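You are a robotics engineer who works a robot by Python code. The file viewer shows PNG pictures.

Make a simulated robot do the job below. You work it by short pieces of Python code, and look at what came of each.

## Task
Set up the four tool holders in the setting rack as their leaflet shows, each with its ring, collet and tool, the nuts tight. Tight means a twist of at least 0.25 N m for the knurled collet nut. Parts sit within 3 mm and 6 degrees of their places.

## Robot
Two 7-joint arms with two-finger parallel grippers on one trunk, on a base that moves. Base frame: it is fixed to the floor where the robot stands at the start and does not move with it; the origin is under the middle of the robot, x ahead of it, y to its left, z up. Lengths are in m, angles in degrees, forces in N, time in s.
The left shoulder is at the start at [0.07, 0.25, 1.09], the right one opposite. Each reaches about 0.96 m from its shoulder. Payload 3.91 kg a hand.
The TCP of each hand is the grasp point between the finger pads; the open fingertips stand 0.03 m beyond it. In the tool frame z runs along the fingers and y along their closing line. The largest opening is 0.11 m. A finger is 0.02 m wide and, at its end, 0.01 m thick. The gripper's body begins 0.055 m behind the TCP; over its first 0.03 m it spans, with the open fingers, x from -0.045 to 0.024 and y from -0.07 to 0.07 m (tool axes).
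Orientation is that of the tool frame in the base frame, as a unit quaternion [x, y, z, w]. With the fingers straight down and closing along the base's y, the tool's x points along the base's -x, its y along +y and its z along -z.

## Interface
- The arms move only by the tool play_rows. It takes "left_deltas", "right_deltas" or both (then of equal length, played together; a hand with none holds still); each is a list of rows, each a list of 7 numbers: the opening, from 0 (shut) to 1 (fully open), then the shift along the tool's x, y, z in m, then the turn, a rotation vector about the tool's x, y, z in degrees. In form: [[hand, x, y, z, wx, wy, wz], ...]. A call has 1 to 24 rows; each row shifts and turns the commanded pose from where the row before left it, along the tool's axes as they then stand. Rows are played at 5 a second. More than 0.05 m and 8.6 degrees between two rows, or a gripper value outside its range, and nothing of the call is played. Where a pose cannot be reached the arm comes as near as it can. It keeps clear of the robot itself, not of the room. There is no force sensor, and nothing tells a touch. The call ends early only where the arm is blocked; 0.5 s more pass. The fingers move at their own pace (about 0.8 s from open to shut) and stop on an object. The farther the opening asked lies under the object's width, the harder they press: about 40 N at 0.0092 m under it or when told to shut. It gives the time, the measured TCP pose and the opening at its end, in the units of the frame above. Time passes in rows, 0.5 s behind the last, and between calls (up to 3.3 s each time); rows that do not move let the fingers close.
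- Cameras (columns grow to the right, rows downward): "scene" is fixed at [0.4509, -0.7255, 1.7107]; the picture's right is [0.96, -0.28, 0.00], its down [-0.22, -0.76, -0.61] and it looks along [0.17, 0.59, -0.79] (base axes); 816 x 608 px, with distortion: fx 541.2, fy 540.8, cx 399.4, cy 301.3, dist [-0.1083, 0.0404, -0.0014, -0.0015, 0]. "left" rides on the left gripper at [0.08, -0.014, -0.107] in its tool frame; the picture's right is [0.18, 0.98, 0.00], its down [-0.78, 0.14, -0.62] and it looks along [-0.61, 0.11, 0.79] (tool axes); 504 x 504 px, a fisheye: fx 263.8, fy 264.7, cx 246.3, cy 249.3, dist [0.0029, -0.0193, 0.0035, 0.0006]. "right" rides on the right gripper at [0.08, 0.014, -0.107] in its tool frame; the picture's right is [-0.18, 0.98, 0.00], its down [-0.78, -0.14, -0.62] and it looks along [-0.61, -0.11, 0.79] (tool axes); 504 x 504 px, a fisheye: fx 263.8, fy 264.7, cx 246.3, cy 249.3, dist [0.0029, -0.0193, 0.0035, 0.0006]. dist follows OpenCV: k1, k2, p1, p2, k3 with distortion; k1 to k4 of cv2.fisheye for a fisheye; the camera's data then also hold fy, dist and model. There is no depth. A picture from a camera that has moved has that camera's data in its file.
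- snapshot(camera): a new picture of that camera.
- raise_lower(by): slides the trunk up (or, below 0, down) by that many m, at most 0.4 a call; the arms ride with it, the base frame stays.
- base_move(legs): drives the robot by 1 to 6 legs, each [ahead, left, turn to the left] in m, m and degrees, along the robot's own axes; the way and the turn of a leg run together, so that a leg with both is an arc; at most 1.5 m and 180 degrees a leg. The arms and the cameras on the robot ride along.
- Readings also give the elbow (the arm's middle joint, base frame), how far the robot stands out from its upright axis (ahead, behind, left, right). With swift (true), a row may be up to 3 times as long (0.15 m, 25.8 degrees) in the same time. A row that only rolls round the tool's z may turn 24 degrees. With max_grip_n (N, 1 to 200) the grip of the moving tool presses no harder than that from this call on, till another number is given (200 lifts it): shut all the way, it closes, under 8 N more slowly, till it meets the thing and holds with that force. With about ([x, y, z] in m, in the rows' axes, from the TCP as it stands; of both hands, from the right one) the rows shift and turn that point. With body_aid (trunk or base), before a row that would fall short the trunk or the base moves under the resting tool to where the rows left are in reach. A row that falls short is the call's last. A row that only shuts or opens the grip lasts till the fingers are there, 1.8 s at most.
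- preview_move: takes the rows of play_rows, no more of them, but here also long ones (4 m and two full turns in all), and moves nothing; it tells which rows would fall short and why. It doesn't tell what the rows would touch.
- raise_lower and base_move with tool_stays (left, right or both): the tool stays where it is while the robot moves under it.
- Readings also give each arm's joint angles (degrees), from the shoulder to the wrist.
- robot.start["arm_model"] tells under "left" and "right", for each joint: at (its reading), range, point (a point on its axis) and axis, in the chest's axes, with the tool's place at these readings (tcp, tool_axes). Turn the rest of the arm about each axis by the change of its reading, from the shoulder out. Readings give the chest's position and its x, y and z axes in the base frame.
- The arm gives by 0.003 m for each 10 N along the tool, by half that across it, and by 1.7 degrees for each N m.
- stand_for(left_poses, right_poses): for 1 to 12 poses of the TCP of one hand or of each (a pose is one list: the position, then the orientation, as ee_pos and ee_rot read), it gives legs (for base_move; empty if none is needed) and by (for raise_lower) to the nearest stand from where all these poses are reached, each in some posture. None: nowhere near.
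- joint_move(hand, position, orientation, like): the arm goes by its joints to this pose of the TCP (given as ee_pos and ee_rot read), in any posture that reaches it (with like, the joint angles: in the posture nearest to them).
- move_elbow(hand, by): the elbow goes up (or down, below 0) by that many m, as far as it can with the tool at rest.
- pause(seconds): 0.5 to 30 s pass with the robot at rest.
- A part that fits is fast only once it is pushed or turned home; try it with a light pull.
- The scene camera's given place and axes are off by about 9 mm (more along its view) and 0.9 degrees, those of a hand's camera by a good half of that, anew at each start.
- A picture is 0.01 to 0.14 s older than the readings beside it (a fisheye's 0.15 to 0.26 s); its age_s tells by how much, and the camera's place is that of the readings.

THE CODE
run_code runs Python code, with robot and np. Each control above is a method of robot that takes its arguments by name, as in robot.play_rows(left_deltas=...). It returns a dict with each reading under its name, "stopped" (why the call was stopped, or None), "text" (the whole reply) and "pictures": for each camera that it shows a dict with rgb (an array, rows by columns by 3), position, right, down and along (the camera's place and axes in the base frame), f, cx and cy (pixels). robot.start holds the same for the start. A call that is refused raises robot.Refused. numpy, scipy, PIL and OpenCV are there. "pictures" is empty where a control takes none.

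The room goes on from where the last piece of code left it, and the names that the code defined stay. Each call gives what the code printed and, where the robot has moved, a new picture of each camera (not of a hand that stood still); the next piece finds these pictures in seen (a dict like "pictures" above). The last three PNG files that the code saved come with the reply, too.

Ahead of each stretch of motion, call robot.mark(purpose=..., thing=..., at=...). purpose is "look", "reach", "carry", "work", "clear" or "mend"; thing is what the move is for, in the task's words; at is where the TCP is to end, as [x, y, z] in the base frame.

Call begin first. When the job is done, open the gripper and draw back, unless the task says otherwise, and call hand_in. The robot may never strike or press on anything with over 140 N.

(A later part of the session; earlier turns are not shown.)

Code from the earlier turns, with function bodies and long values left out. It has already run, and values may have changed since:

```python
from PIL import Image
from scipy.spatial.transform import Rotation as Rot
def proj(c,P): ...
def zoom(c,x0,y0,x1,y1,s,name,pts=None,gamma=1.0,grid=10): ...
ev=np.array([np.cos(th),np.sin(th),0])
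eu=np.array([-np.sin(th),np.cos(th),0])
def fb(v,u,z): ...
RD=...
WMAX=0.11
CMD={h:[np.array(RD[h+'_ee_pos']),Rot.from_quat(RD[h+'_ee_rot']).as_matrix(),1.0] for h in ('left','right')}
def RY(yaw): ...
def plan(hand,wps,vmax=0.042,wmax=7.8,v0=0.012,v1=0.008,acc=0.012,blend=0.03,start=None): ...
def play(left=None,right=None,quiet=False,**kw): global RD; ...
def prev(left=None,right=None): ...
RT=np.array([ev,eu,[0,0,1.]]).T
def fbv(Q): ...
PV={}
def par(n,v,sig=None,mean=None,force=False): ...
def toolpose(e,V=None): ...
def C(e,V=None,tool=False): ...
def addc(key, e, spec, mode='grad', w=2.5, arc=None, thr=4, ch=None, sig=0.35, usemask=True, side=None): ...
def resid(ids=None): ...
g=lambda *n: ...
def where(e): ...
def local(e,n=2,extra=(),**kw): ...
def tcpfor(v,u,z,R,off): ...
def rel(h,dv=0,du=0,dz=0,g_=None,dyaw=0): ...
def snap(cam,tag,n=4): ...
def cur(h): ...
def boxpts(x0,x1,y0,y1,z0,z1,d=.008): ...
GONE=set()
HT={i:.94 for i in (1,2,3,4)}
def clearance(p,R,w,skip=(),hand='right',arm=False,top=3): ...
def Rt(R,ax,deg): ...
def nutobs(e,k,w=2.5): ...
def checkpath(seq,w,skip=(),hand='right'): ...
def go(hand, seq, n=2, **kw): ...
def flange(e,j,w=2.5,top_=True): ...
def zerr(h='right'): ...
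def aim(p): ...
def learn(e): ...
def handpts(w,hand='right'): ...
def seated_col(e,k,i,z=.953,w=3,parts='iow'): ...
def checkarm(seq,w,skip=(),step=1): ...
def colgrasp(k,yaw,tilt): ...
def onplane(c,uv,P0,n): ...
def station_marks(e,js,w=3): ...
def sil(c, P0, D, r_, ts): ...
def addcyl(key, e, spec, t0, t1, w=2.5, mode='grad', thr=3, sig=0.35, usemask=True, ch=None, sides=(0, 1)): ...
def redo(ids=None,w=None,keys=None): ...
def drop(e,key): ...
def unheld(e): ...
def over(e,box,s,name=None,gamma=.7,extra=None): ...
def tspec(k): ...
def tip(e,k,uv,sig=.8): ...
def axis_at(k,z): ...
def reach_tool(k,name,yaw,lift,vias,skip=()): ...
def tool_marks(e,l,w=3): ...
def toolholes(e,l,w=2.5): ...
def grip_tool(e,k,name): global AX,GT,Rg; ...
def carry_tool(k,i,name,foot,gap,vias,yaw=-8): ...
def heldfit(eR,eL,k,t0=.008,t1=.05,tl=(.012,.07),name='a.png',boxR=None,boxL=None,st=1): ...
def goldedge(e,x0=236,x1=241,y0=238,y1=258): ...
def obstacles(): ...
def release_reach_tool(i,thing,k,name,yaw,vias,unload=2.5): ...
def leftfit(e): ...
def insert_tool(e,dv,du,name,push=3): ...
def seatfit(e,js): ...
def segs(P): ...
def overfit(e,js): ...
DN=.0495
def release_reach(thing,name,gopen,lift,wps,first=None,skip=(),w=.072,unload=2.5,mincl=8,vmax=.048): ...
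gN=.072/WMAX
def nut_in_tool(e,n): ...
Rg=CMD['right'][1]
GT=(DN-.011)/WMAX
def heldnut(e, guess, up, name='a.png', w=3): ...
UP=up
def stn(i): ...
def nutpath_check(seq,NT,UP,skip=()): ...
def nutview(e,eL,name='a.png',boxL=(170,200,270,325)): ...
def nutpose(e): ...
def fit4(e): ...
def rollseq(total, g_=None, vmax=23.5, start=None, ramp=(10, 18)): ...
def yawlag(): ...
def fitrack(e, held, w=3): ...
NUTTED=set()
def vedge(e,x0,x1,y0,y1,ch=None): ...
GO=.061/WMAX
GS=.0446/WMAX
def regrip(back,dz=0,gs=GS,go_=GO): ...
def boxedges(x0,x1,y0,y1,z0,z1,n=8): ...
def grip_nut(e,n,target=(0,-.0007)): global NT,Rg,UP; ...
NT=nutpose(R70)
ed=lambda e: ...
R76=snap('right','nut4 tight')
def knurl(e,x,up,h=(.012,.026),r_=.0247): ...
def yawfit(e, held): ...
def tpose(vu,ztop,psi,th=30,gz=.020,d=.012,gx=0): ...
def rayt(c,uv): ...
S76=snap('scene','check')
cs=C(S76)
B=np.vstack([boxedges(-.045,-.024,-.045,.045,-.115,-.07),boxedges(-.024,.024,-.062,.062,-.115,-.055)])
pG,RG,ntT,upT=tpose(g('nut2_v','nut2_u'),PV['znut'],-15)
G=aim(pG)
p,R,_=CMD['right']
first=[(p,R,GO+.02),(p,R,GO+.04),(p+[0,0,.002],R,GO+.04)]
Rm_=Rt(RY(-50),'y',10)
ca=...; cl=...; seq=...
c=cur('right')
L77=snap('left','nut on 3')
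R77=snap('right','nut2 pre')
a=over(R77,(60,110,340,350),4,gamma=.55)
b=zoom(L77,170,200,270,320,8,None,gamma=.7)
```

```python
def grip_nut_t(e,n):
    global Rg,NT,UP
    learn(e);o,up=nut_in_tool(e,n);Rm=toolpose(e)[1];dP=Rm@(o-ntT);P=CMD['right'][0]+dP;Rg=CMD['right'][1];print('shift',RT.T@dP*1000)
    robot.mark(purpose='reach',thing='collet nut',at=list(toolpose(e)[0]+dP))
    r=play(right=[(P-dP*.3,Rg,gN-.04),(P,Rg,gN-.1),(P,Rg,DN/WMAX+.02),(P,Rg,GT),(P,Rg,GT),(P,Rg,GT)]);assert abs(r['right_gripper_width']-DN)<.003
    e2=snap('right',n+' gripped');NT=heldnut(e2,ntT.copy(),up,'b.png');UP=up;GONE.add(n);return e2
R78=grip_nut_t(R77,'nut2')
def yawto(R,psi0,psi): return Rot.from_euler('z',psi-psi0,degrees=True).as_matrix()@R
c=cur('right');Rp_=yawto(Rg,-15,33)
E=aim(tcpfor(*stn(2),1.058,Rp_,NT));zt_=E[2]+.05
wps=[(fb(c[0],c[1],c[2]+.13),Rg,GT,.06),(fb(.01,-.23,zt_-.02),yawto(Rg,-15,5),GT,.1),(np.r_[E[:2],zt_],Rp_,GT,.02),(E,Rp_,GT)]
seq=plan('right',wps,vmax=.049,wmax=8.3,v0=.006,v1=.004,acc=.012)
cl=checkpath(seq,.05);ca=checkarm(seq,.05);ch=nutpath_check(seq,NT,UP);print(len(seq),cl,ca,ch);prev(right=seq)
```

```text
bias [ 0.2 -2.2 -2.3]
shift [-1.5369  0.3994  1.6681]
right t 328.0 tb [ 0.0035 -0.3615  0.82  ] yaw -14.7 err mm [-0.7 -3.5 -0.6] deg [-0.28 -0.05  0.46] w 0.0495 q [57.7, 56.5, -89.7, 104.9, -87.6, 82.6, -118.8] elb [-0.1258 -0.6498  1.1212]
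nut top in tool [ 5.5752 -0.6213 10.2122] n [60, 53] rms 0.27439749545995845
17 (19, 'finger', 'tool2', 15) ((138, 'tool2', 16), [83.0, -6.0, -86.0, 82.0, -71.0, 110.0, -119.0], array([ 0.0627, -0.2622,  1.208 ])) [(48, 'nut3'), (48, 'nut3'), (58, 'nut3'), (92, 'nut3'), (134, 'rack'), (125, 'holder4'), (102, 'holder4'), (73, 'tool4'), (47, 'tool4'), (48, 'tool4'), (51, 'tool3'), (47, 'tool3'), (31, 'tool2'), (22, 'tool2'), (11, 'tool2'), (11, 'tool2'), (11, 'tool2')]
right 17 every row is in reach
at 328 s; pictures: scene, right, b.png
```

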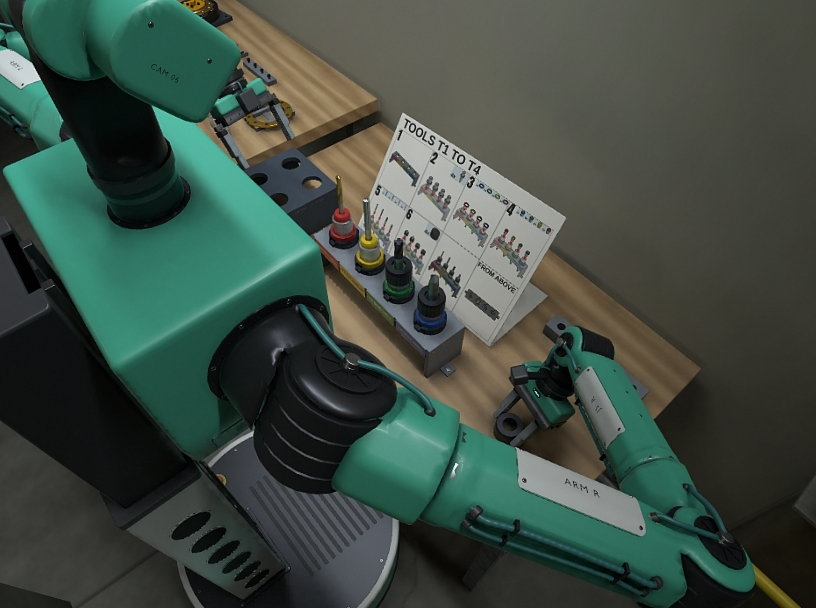

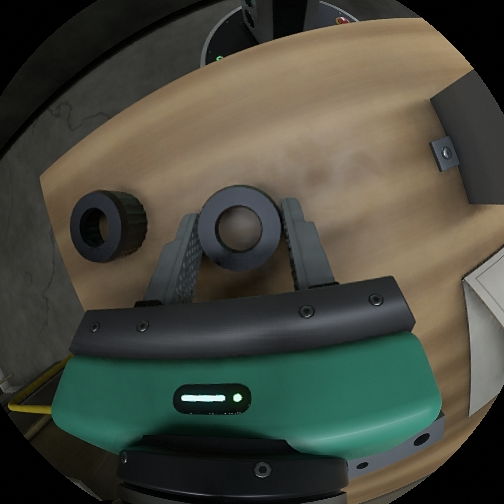

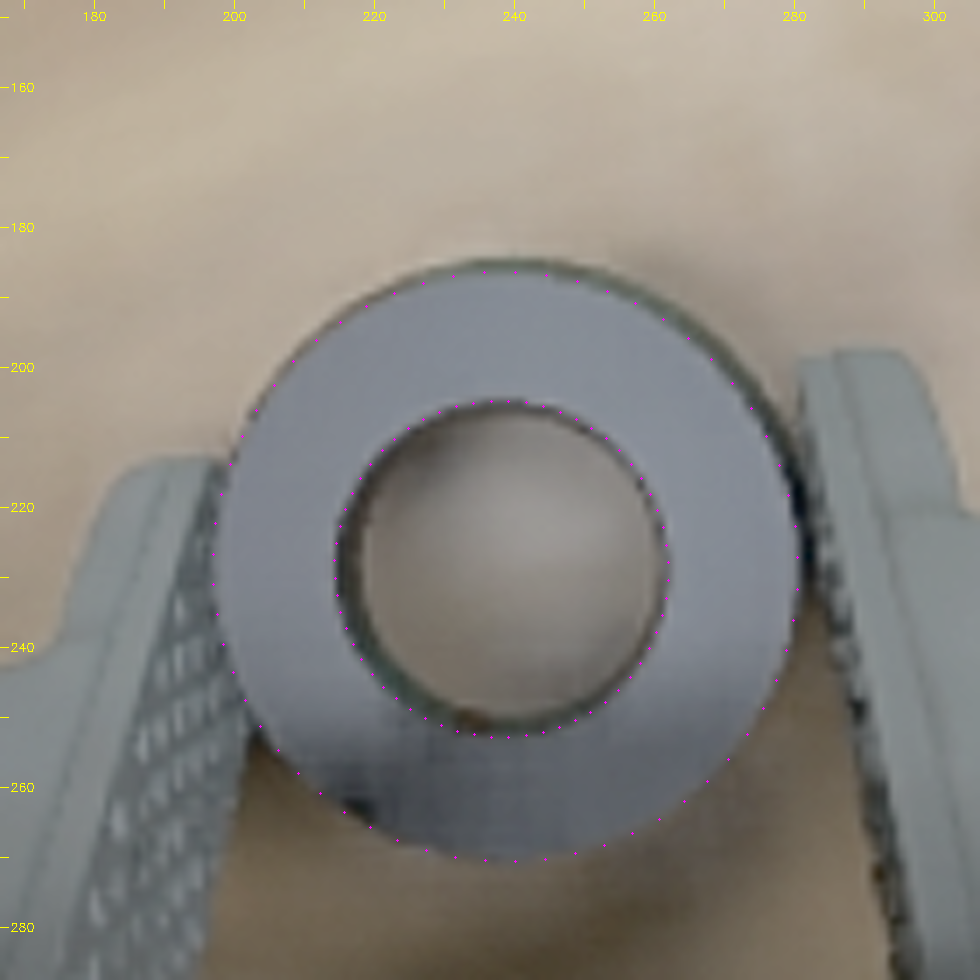

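```python
robot.mark(purpose='carry',thing='collet nut',at=list(E-[0,0,.095]));go('right',seq)
R79=snap('right','nut2 over');L79=snap('left','nut2 over')
fitrack(R79,2);NT2=nutpose(R79);print(stn(2)*1000)
p,R=toolpose(R79);print('nut lean',np.degrees(RT.T@(R@UP))[:2])
a=over(R79,(90,110,390,340),4,gamma=.55);b=zoom(L79,180,210,280,325,8,None,gamma=.7)
Image.fromarray(np.hstack([a,b])).save('a.png')
```

```text
right t 331.9 tb [0.0098 0.0523 1.0635] yaw 33.1 err mm [-3.8 -2.3 -1.6] deg [-0.03 -0.28  0.25] w 0.0495 q [95.2, -6.1, -98.6, 84.4, -59.3, 98.1, -123.4] elb [ 0.0644 -0.2626  1.2833]
152 right TCP [  10.    52.4 1063.3] yaw 33.12 lean v,u [-23.74 -16.03] reading [   9.8   52.3 1063.5] corr [-0.28 -1.34  0.12 -4.14 -0.89  2.23]
152:read n3 0.28; 152:scRw n8 0.52; 152:flb3 n7 0.40; 152:flb4 n8 0.14; 
nut top in tool [ 5.5384 -0.6433 10.2567] n [60, 50] rms 0.18865073181447958
nut top [   2.1254   46.392  1057.1994]
[ 2.5586 46.8874]
nut lean [-0.0468  0.4642]
at 332 s; pictures: scene, right, a.png
```

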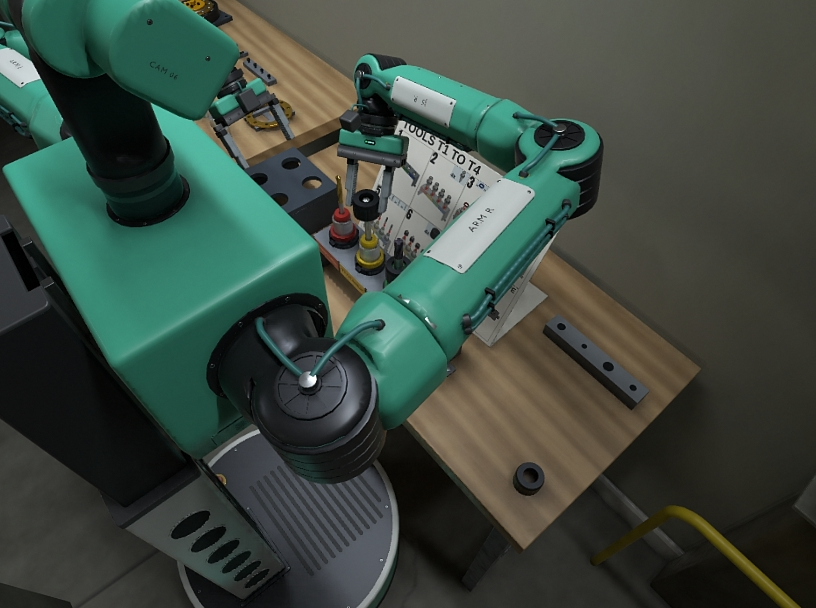

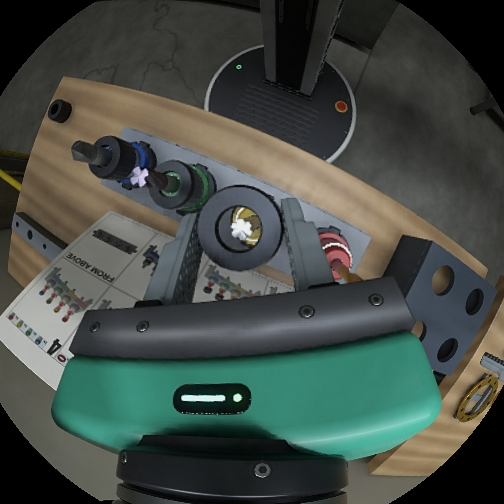

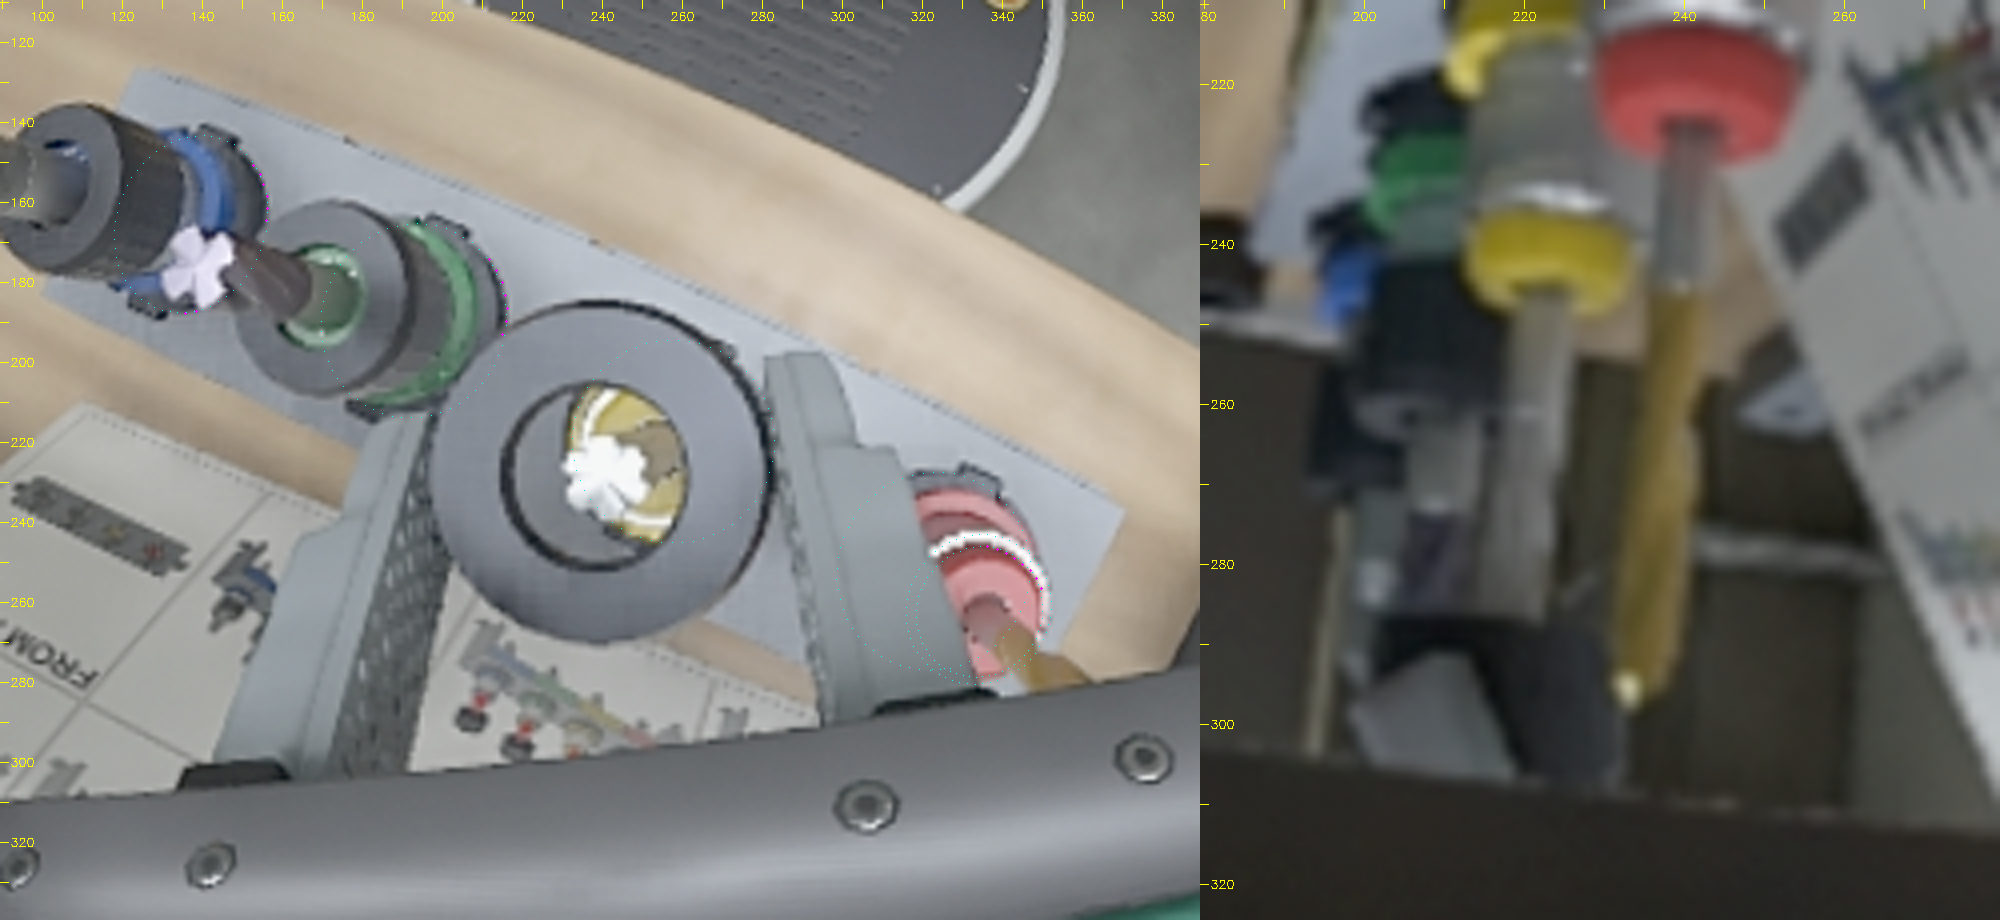

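```python
_hp=handpts
def handpts(w,hand='right'):
    o=_hp(w,hand);hw=max(.058,w/2+.02)
    o['body']=np.vstack([boxpts(-.024,.024,-hw,hw,-.115,-.055,.005),boxpts(-.045,-.024,-.025,.025,-.115,-.055)]);return o
NT=NT2;learn(R79);z0=zerr()
seq=[rel('right',.3,.4,-2)]+[rel('right',.4,.6,-d) for d in (7,16,28,41,53,63,70,75,77)]
b_=toolpose(R79)[0]-CMD['right'][0]
print([clearance(p_+b_,R_,.05,skip=('holder2',),top=2) for p_,R_,_ in seq[3::2]+[rel('right',.4,.6,-98)]],checkarm([rel('right',.4,.6,-98)],.05))
go('right',seq);print(z0,zerr())
R80=snap('right','nut2 low');L80=snap('left','nut2 low')
def nutmarks(e,js,w=2.5):
    for j in js:
        par(f'sn{j}_v',PV[f'hole{j}_v']);par(f'sn{j}_u',PV[f'hole{j}_u']);par(f'sn{j}_z',.9592)
        addc(f'sn{j}i',e,(f'sn{j}_v',f'sn{j}_u',f'sn{j}_z','rnuti'),w=w,thr=4,side=('near',70));addc(f'sn{j}o',e,(f'sn{j}_v',f'sn{j}_u',f'sn{j}_z','rnuto'),w=w,thr=3,side=('near',60))
def fitT(e,held):
    nutobs(e,'nut3',3) if 'nut3' not in GONE else None
    for j in (1,2,3,4):
        if j==held: continue
        uv=proj(C(e),fbv([*stn(j),.89]))[0]
        if np.hypot(*(uv-[246,249]))>225 or uv[1]>290: continue
        flange(e,j,w=3,top_=False)
        if j not in NUTTED: seated_col(e,'RYGB'[j-1],j,parts='w');addc(f'ro{j}',e,(f'hole{j}_v',f'hole{j}_u','zh','rro'),mode='-',w=2,side=('near',70),thr=15)
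    nutmarks(e,[j for j in NUTTED if j!=held]);local(e,w=1.5);where(e);resid([e['id']])
fitT(R80,2);nutpose(R80);print(stn(2)*1000)
a=over(R80,(60,100,420,340),3,gamma=.55);b=zoom(L80,180,210,280,300,8,None,gamma=.7)
Image.fromarray(np.hstack([a,b])).save('a.png')
```

```text
bias [-3.6 -2.2 -1.8]
[[(18, 'finger', 'tool2'), (29, 'body', 'tool1')], [(12, 'body', 'tool1'), (18, 'finger', 'tool2')], [(11, 'body', 'tool1'), (11, 'body', 'tool2')], [(11, 'body', 'tool1'), (11, 'body', 'tool2')], [(11, 'body', 'tool1'), (11, 'body', 'tool2')]] ((71, 'tool2', 0), [87.0, -8.0, -105.0, 80.0, -66.0, 93.0, -127.0], array([ 0.0636, -0.2494,  1.2284]))
right t 334.5 tb [0.0123 0.0537 0.9865] yaw 33.1 err mm [-1.7 -1.5 -1.6] deg [-0.03 -0.28  0.25] w 0.0495 q [89.3, -7.3, -103.9, 82.2, -64.5, 93.5, -125.8] elb [ 0.0644 -0.2583  1.2439]
-1.6130821176691956 -1.6130821176690846
154 right TCP [ 11.2  53.1 987.7] yaw 33.03 lean v,u [-23.78 -15.84] reading [ 12.3  53.7 986.5] corr [-1.25 -0.51 -0.94 -2.22 -0.1  -0.4 ]
154:read n3 1.49; 154:scRw n7 0.63; 154:ro1 n7 0.30; 154:flb3 n17 0.26; 154:flb4 n7 0.29; 154:sn3i n12 0.79; 154:sn3o n15 0.18; 154:sn4i n11 0.29; 154:sn4o n14 0.16; 
nut top in tool [ 5.4215 -0.6841 10.5018] n [49, 41] rms 0.25014223758314996
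nut top [  3.2864  47.0835 981.2575]
[ 2.5586 46.8874]
at 335 s; pictures: scene, right, a.png
```

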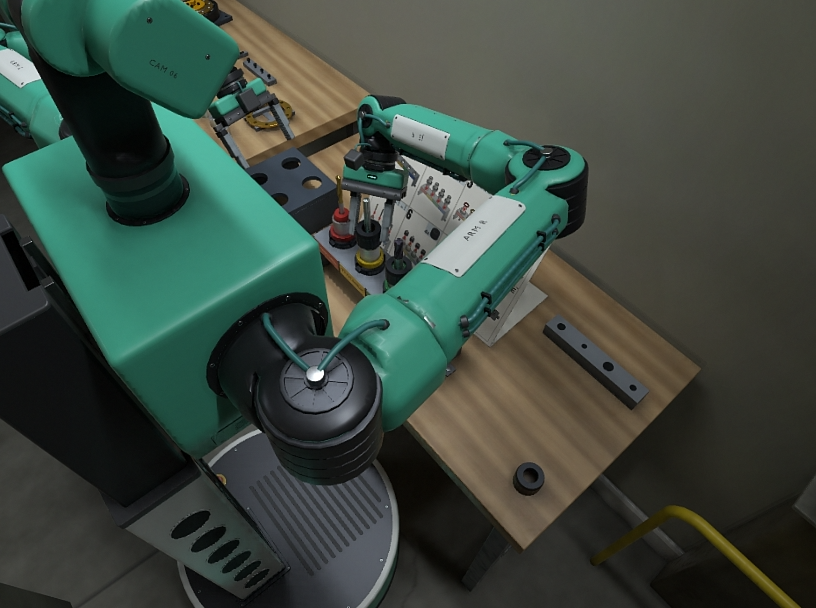

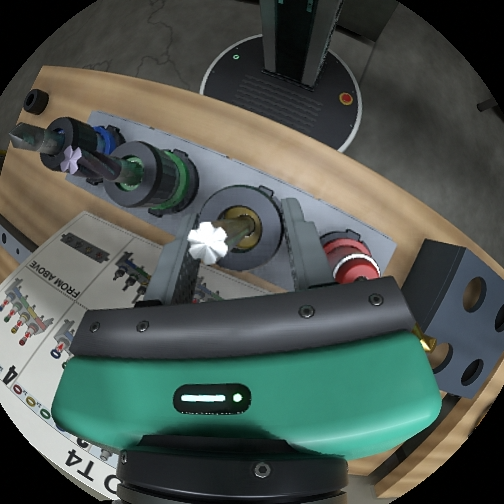

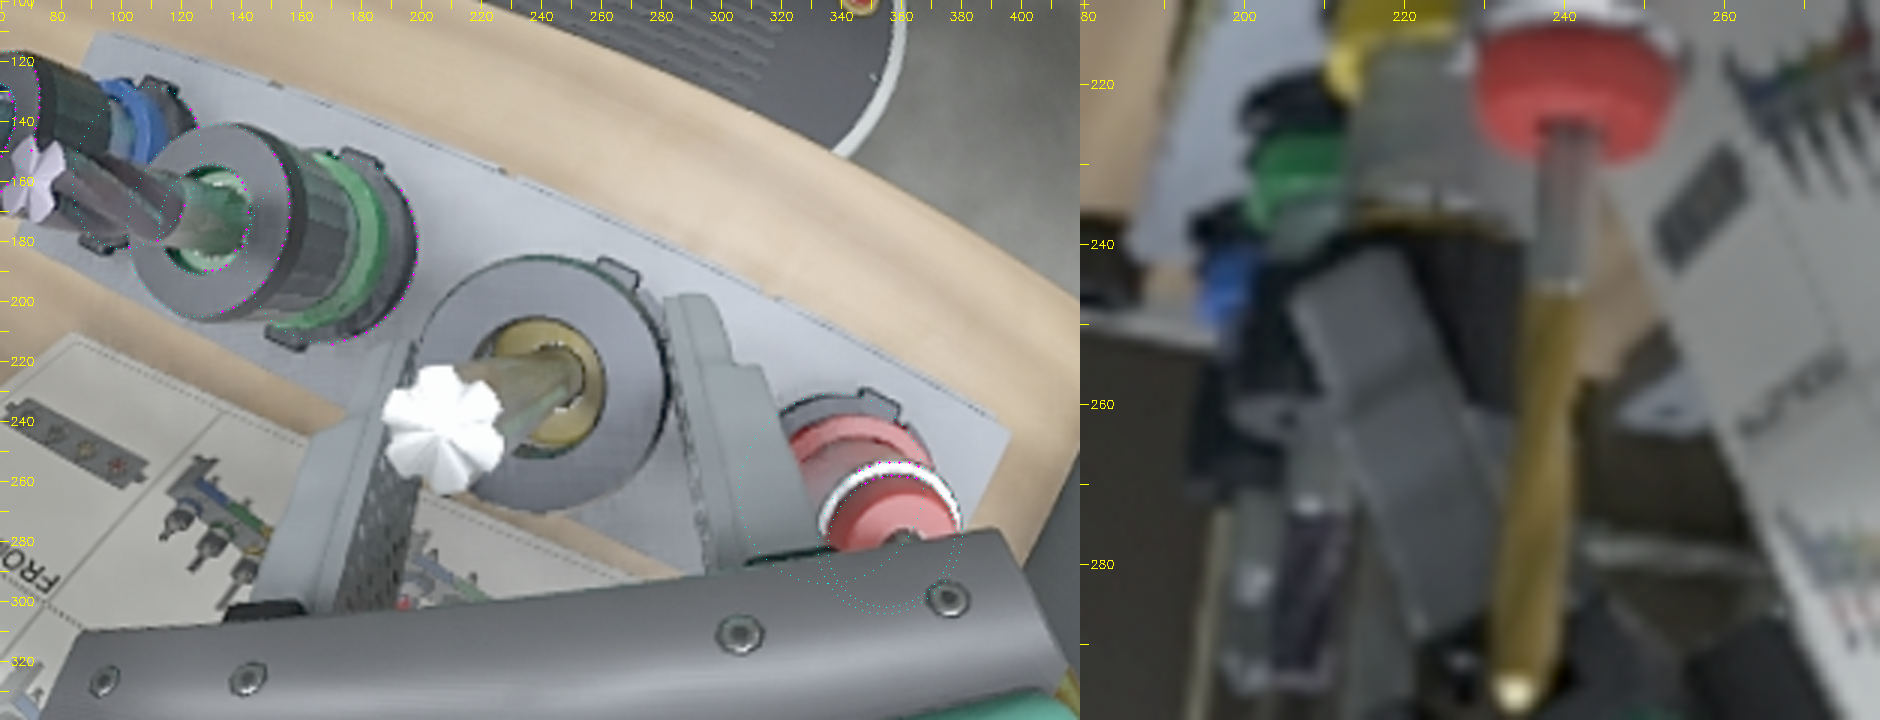

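```python
z0=zerr()
seq=[rel('right',-.5,-.1,-1.5)]+[rel('right',-.8,-.1,-d) for d in (4.5,8,12,15.5,18,19.7,20.5)]
go('right',seq);print(z0,zerr())
R81=snap('right','nut2 on');L81=snap('left','nut2 on')
fitT(R81,2);x=nutpose(R81)
a=over(R81,(60,100,460,380),3,gamma=.55);b=zoom(L81,180,200,280,305,8,None,gamma=.7)
Image.fromarray(np.hstack([a,b])).save('a.png')
P0,R0s,PS0=CMD['right'][0].copy(),CMD['right'][1].copy(),33.
AXC=P0+R0s@NT
def sw(psi,dz=0,g_=None,off=(0,0)):
    Q=Rot.from_euler('z',psi-PS0,degrees=True).as_matrix()
    return (AXC+Q@(P0-AXC)+np.array([0,0,dz/1000])+(off[0]*ev+off[1]*eu)/1000,Q@R0s,GT if g_ is None else g_)
b_=toolpose(R81)[0]-P0
for psi in (38,36,33,0,-33,-36,-38):
    p_,R_,_=sw(psi,-4);print(psi,clearance(p_+b_,R_,.062,skip=('holder2',),top=3,arm=True))
```

```text
right t 336.6 tb [0.0112 0.0531 0.9707] yaw 33.2 err mm [-2.  -2.   3.1] deg [ 0.01 -0.13  0.21] w 0.0495 q [87.7, -7.5, -104.9, 81.5, -65.7, 92.6, -126.3] elb [ 0.0652 -0.254   1.2307]
-1.6130821176690846 3.086917882330842
156 right TCP [ 10.8  52.8 969.9] yaw 33.16 lean v,u [-23.87 -15.72] reading [ 11.2  53.1 970.7] corr [-1.52  0.52 -0.11  0.22  0.82 -0.42]
156:read n3 0.71; 156:scRw n8 0.66; 156:ro1 n8 0.43; 156:flb3 n17 0.25; 156:sn3i n11 0.48; 156:sn3o n16 0.14; 156:sn4i n8 0.26; 156:sn4o n10 0.30; 
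nut top in tool [ 5.3835 -0.6063 10.5791] n [49, 40] rms 0.2907034555700833
nut top [  2.8476  46.8039 963.4513]
38 ([(7, 'body', 'tool1'), (11, 'body', 'tool2'), (18, 'finger', 'holder1')], [87.0, -9.0, -106.0, 80.0, -67.0, 94.0, -131.0], np.float64(0.0))
36 ([(8, 'body', 'tool1'), (11, 'body', 'tool2'), (17, 'finger', 'holder1')], [87.0, -8.0, -105.0, 81.0, -66.0, 93.0, -129.0], np.float64(0.0))
33 ([(11, 'body', 'tool1'), (11, 'body', 'tool2'), (16, 'finger', 'holder1')], [87.0, -7.0, -105.0, 81.0, -66.0, 92.0, -127.0], np.float64(0.0))
0 ([(11, 'body', 'tool2'), (17, 'finger', 'holder1'), (18, 'finger', 'holder3')], [87.0, 1.0, -104.0, 87.0, -62.0, 79.0, -100.0], np.float64(0.0))
-33 ([(11, 'body', 'tool2'), (11, 'body', 'tool3'), (14, 'finger', 'holder3')], [88.0, 9.0, -106.0, 97.0, -65.0, 60.0, -69.0], np.float64(0.0))
-36 ([(9, 'body', 'tool3'), (11, 'body', 'tool2'), (15, 'finger', 'holder3')], [88.0, 9.0, -107.0, 98.0, -66.0, 58.0, -66.0], np.float64(0.0))
-38 ([(7, 'body', 'tool3'), (11, 'body', 'tool2'), (16, 'finger', 'holder3')], [89.0, 10.0, -107.0, 99.0, -66.0, 57.0, -64.0], np.float64(0.0))
at 337 s; pictures: scene, right, a.png
```

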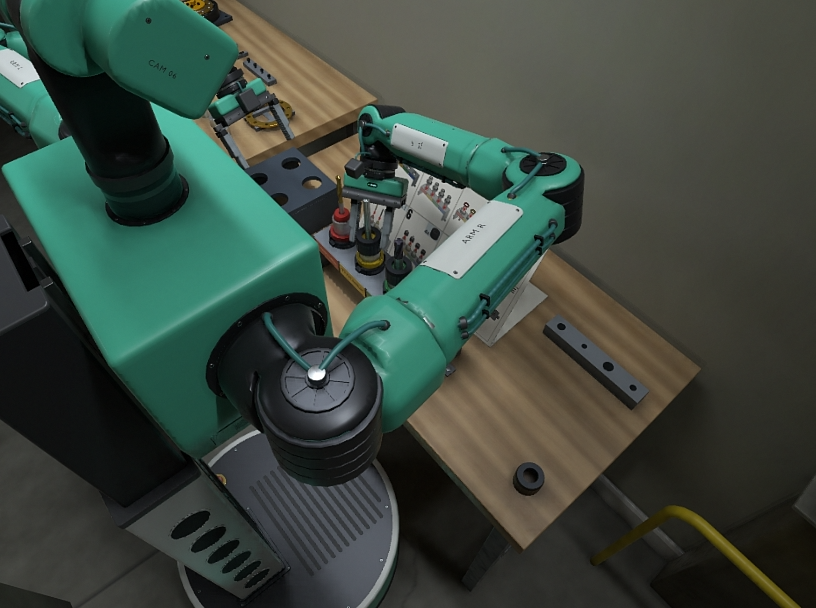

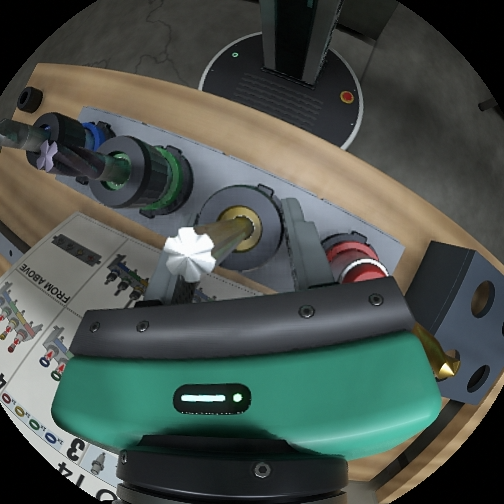

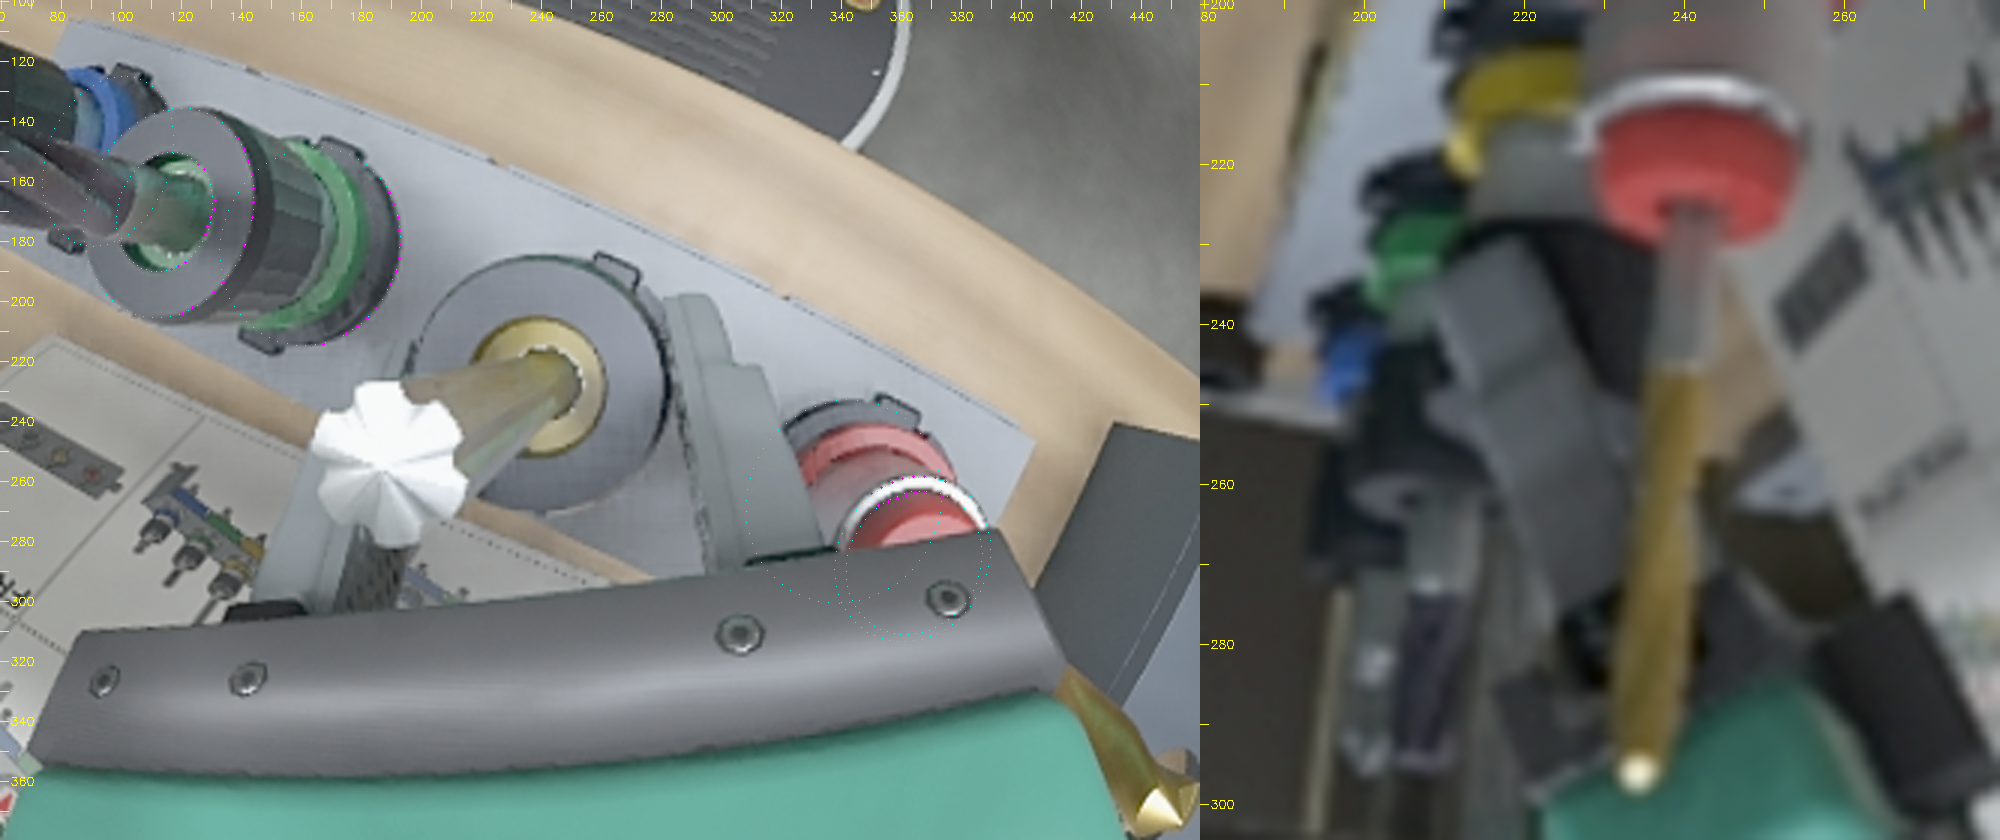

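```python
def swing(a,b,dz0,dz1,g_,step=8.5):
    T=abs(b-a);n=int(np.ceil((T+4.4)/step));st=np.full(n,step);st[0]-=3;st[-1]-=1.5;st*=T/st.sum();s=np.cumsum(st)/T
    return [sw(a+(b-a)*t,dz0+(dz1-dz0)*t,g_) for t in s]
seq=swing(33,-36,0,0,GT);prev(right=seq);print(checkarm(seq,.05))
robot.mark(purpose='work',thing='collet nut',at=list(seq[-1][0]+b_))
go('right',seq,n=2);TOT=69;print('lag',yawlag(),zerr())
R82=snap('right','nut2 turn');L82=snap('left','nut2 turn')
fitT(R82,2);x=nutpose(R82)
ed2=lambda e:(round(vedge(e,216,226,222,231),2),round(vedge(e,178,184,232,241),2))
print(ed2(L81),ed2(L82))
a=over(R82,(40,100,440,400),3,gamma=.55);b=zoom(L82,180,200,280,312,8,None,gamma=.7)
Image.fromarray(np.hstack([a[:896],b])).save('a.png')
```

```text
right 9 every row is in reach
((72, 'tool2', 0), [88.0, 9.0, -106.0, 98.0, -65.0, 59.0, -66.0], array([ 0.0684, -0.367 ,  1.2359]))
right t 338.9 tb [0.0103 0.0426 0.9709] yaw -35.6 err mm [-3.3 -1.3  3.3] deg [-0.21 -0.11  0.52] w 0.0495 q [89.4, 9.0, -106.4, 98.8, -64.9, 58.4, -65.8] elb [ 0.069  -0.3718  1.2368]
lag 0.5213862456584694 3.28691788233082
158 right TCP [ 10.2  42.  970.8] yaw -35.46 lean v,u [-23.38  16.49] reading [ 10.3  42.6 970.9] corr [-0.87 -0.28 -0.26  0.52 -0.44  2.47]
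158:read n3 0.18; 158:flb1 n17 0.24; 158:scRw n18 0.18; 158:ro1 n16 0.35; 
nut top in tool [ 5.5547 -0.6604 10.3331] n [49, 45] rms 0.39638112367473605
nut top [  1.6984  47.2351 964.5984]
(np.float64(226.47), np.float64(235.96)) (np.float64(226.14), np.float64(235.97))
at 339 s; pictures: scene, right, a.png
```

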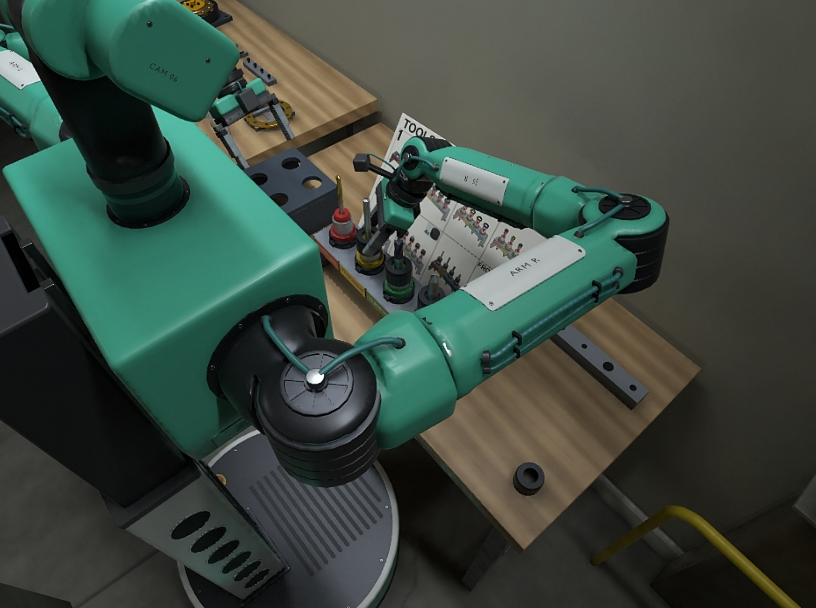

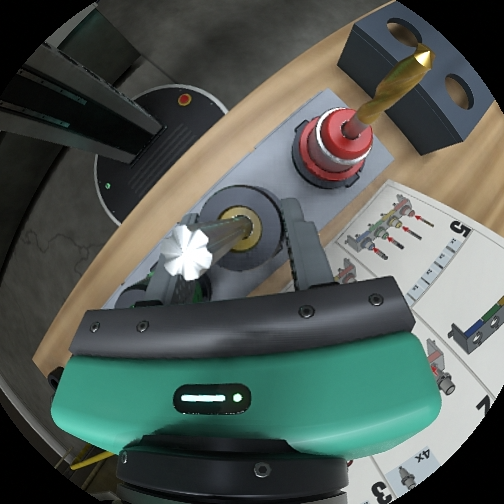

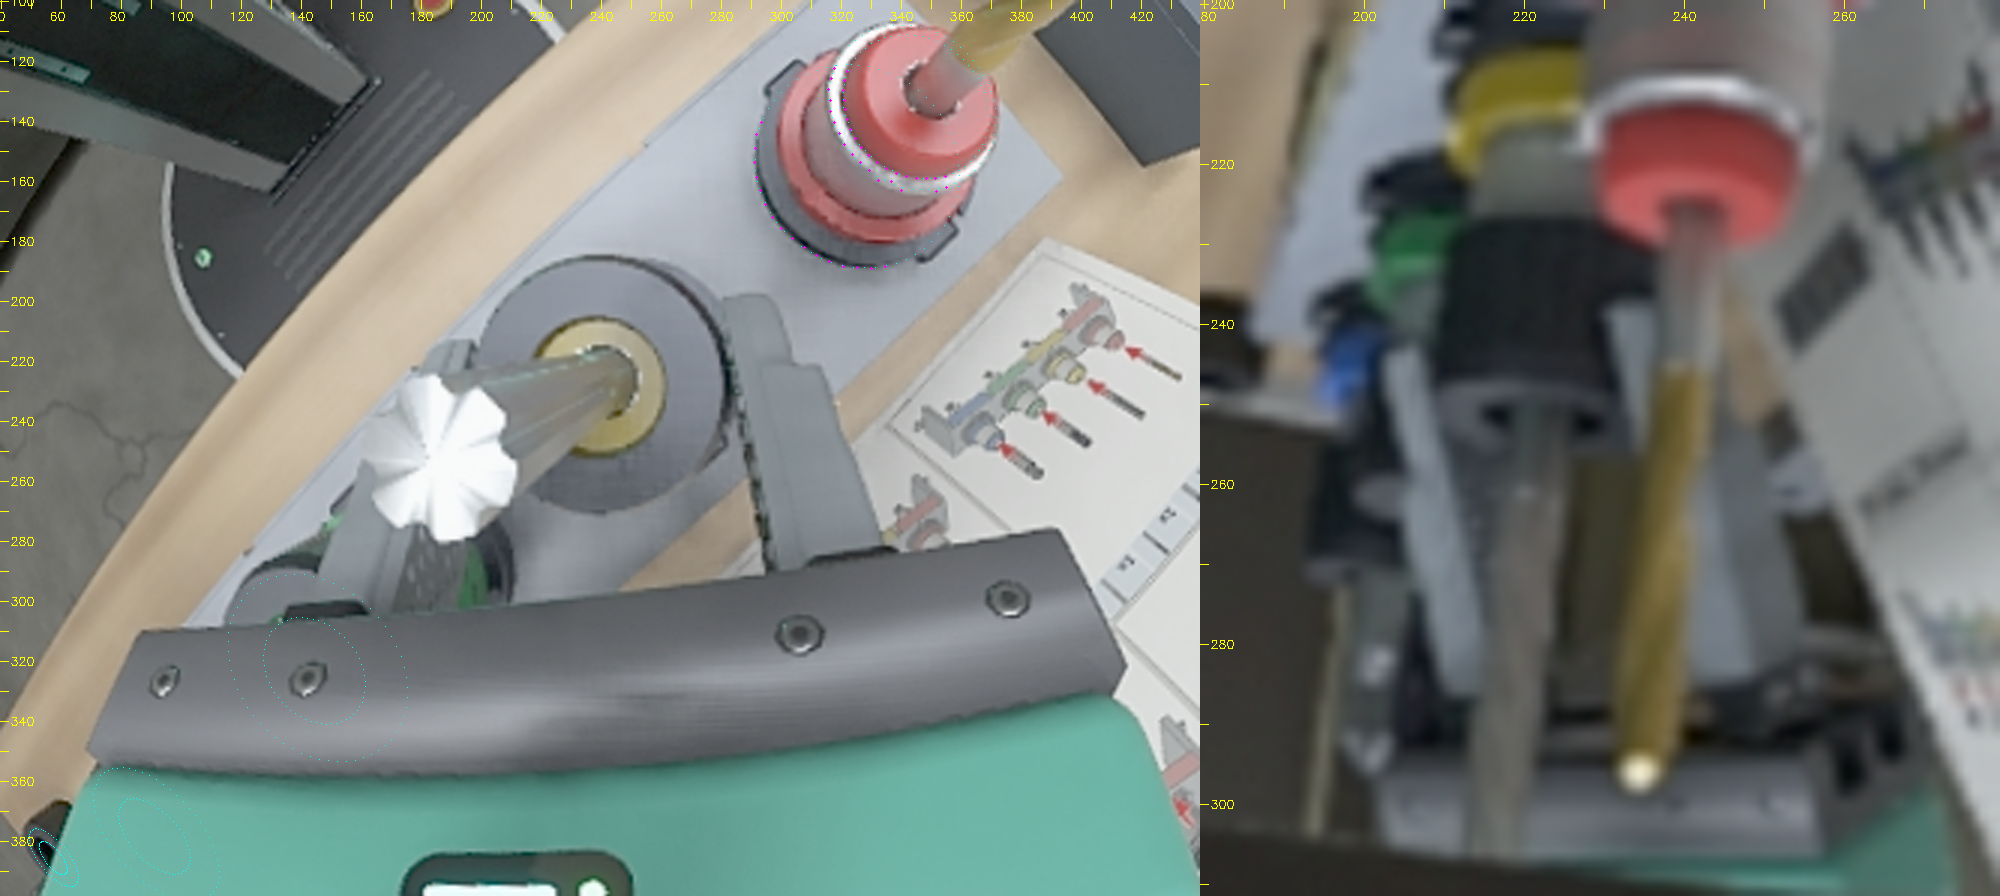

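```python
DZ=2.7
play(right=[sw(-36,DZ,GT),sw(-36,DZ,GO),sw(-36,DZ,GO)],quiet=True);print('lag',yawlag(),zerr())
R83=snap('right','nut2 open');L83=snap('left','nut2 open');fitT(R83,2);xa=nutpose(R83)
go('right',swing(-36,36,DZ,DZ,GO),n=1);print('lag',yawlag(),zerr())
R84=snap('right','nut2 open');L84=snap('left','nut2 open');fitT(R84,2);xb=nutpose(R84)
hx=np.cross([0,1.,0],UP);hx*=np.sign(hx[0])/np.linalg.norm(hx)
for x in (NT,xa,xb): print('h,y,up',(x-NT)@hx*1000,(x-NT)[1]*1000,(x-NT)@UP*1000)
print(ed2(L82),ed2(L83),ed2(L84))
a=zoom(R83,150,150,330,300,5,None,gamma=.55);b=zoom(R84,150,150,330,300,5,None,gamma=.55)
Image.fromarray(np.hstack([a,b])).save('a.png')
```

```text
lag 0.5542323528565812 -2.5130821176692075
160 right TCP [ 11.9  42.  969.7] yaw -35.55 lean v,u [-23.41  16.69] reading [ 11.4  40.7 967.8] corr [-0.2   0.59 -0.58  2.72 -0.96 -0.93]
160:read n3 1.97; 160:flb1 n17 0.26; 160:scRw n18 0.21; 160:ro1 n12 0.25; 
nut top in tool [ 6.6125 -1.4578  9.7428] n [46, 46] rms 0.29004266322580624
nut top [  2.424   46.9347 964.608 ]
right t 342.0 tb [0.011  0.054  0.9692] yaw 36.2 err mm [-1.9 -1.6 -1.1] deg [-0.28  0.15  0.22] w 0.0619 q [88.1, -8.3, -105.2, 81.2, -65.7, 93.5, -128.9] elb [ 0.0631 -0.2486  1.2294]
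lag 0.21761163727691213 -1.1130821176692507
162 right TCP [ 10.1  54.  969.9] yaw 36.02 lean v,u [-23.39 -16.92] reading [ 11.   54.  969.2] corr [-0.4  -0.54 -0.3   0.99  0.22 -4.77]
162:read n3 1.04; 162:flb3 n4 0.81; 162:sn3o n5 1.01; 162:sn4i n7 0.40; 162:sn4o n5 0.67; 
nut top in tool [ 6.0502 -0.8963 10.1387] n [46, 44] rms 0.30041575044916335
nut top [  2.2463  47.2189 964.1945]
h,y,up 0.0 0.0 0.0
h,y,up 0.6769777079422227 -0.8144679239676956 0.9792310937560961
h,y,up 0.3856179323046158 -0.25302057252805293 0.35649784447647487
(np.float64(226.14), np.float64(235.97)) (np.float64(226.06), np.float64(235.91)) (np.float64(226.27), np.float64(235.95))
at 342 s; pictures: scene, right, a.png
```

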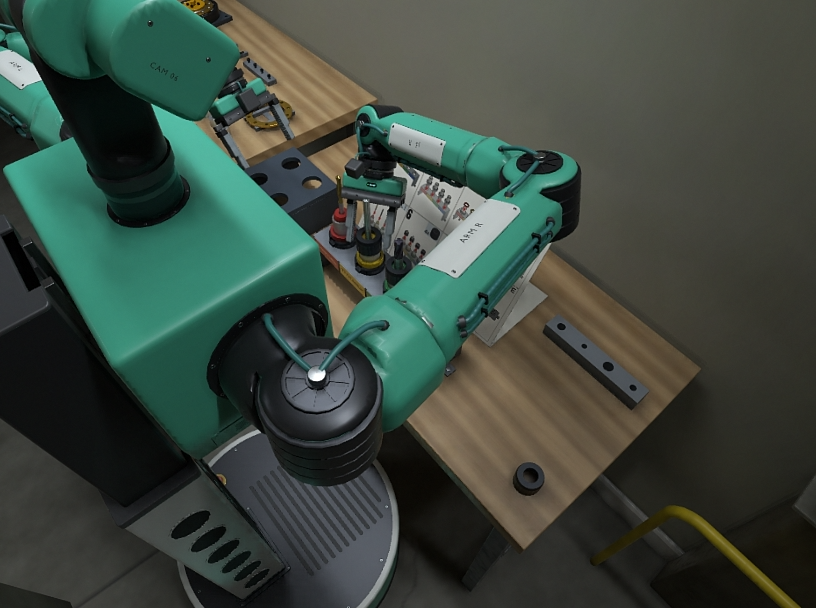

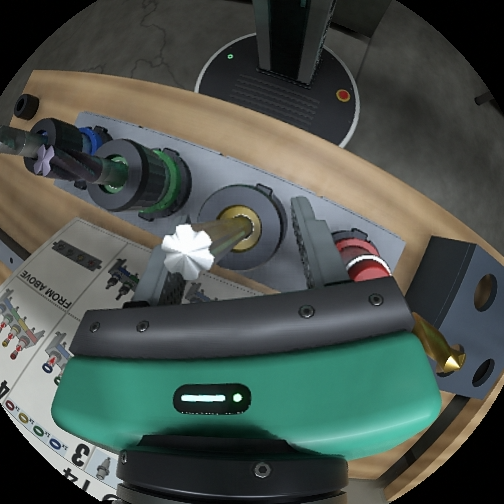

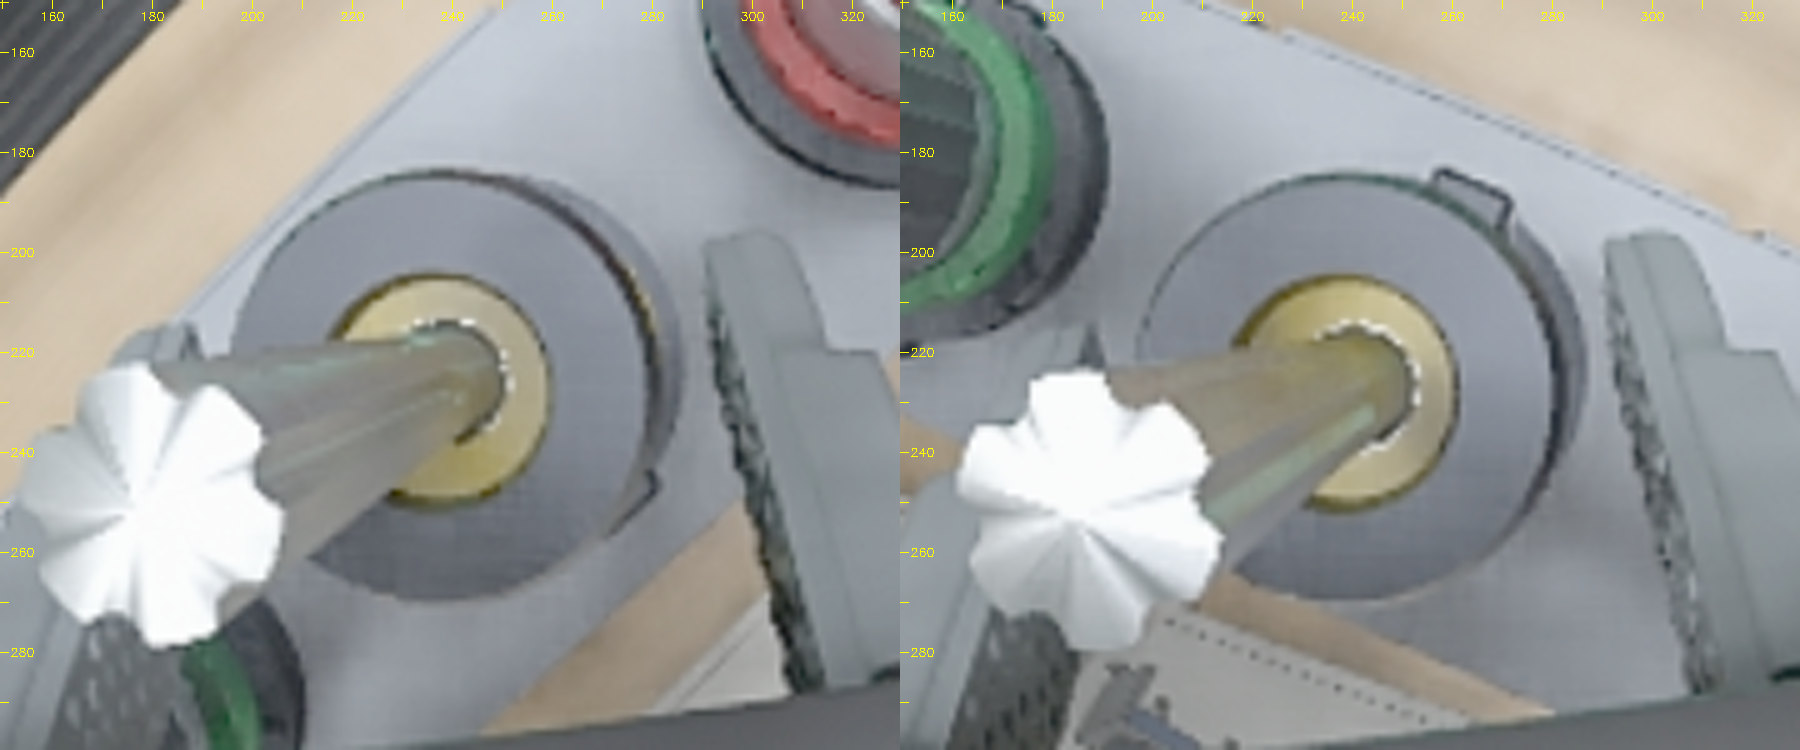

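```python
OFF={-36:(.4,-.75),36:(.1,-.25)}
def sw(psi,dz=0,g_=None):
    Q=Rot.from_euler('z',psi-PS0,degrees=True).as_matrix();ks=sorted(OFF);h=np.interp(psi,ks,[OFF[k][0] for k in ks]);y=np.interp(psi,ks,[OFF[k][1] for k in ks])
    R_=Q@R0s;return (AXC+Q@(P0-AXC)+np.array([0,0,dz/1000])+R_@(hx*h+np.array([0,y,0]))/1000,R_,GT if g_ is None else g_)
PSI=36.
def cycle(a,b,press=0,gs=GS,quiet=True):
    # loosen, swing back to a, grip, turn clockwise to b; ends gripping
    global PSI,DZ,TOT
    seq=[]
    if PSI!=a:
        p_,R_,_=CMD['right'];seq=[(p_,R_,GO)]+swing(PSI,a,DZ,DZ,GO);seq+=[seq[-1]]
    else: seq=[sw(a,DZ,GO)]
    seq+=[(seq[-1][0],seq[-1][1],gs)];f=1.5*(a-b)/360;st=swing(a,b,DZ,DZ-f,gs)
    if press:
        w_=np.interp(np.arange(len(st)),[-1,1,len(st)-3,len(st)-1],[0,1,1,0]);st=[(p_-[0,0,press*k/1000],R_,g_) for (p_,R_,g_),k in zip(st,w_)]
    play(right=seq+st,quiet=quiet);PSI=b;DZ-=f;TOT+=a-b
    print(TOT,'lag %.2f zerr %.1f w %.4f t %.1f'%(yawlag(),zerr(),RD['right_gripper_width'],RD.get('time',0) if not isinstance(RD.get('time',0),str) else 0),np.round(RD['right_elbow'],3) if 'right_elbow' in RD else '')
print([k for k in RD if 'elb' in k or 'time' in k or k=='t'])
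robot.mark(purpose='work',thing='collet nut',at=list(sw(-36,0)[0]+b_))
for i in range(4):
    cycle(36,-36,press=1.5 if i<2 else 0,quiet=i<3);L85=snap('left','nut2 turn',2);print(ed2(L85))
    assert yawlag()<1.0
R85=snap('right','nut2 turn');a=zoom(R85,140,130,340,330,5,None,gamma=.55);b=zoom(L85,180,190,280,315,8,None,gamma=.7);Image.fromarray(np.hstack([a,b])).save('a.png')
```

```text
['time', 'left_elbow', 'right_elbow']
141 lag 0.29 zerr -0.7 w 0.0483 t 344.9 [ 0.829 -0.401  1.235]
(np.float64(225.49), np.float64(235.85))
213 lag -0.02 zerr -0.5 w 0.0496 t 350.2 [ 0.828 -0.4    1.232]
(np.float64(225.52), np.float64(235.88))
285 lag -0.02 zerr 0.2 w 0.0491 t 355.4 [ 0.829 -0.399  1.239]
(np.float64(225.29), np.float64(235.87))
right t 360.7 tb [0.0103 0.0416 0.9691] yaw -35.7 err mm [-2.6 -1.9 -0. ] deg [-0.13 -0.12  0.38] w 0.0492 q [88.7, 9.2, -106.0, 99.0, -66.0, 58.5, -65.1] elb [ 0.0693 -0.3721  1.2385]
357 lag 0.38 zerr -0.0 w 0.0492 t 360.7 [ 0.829 -0.4    1.238]
(np.float64(225.21), np.float64(235.87))
at 361 s; pictures: scene, right, a.png
```

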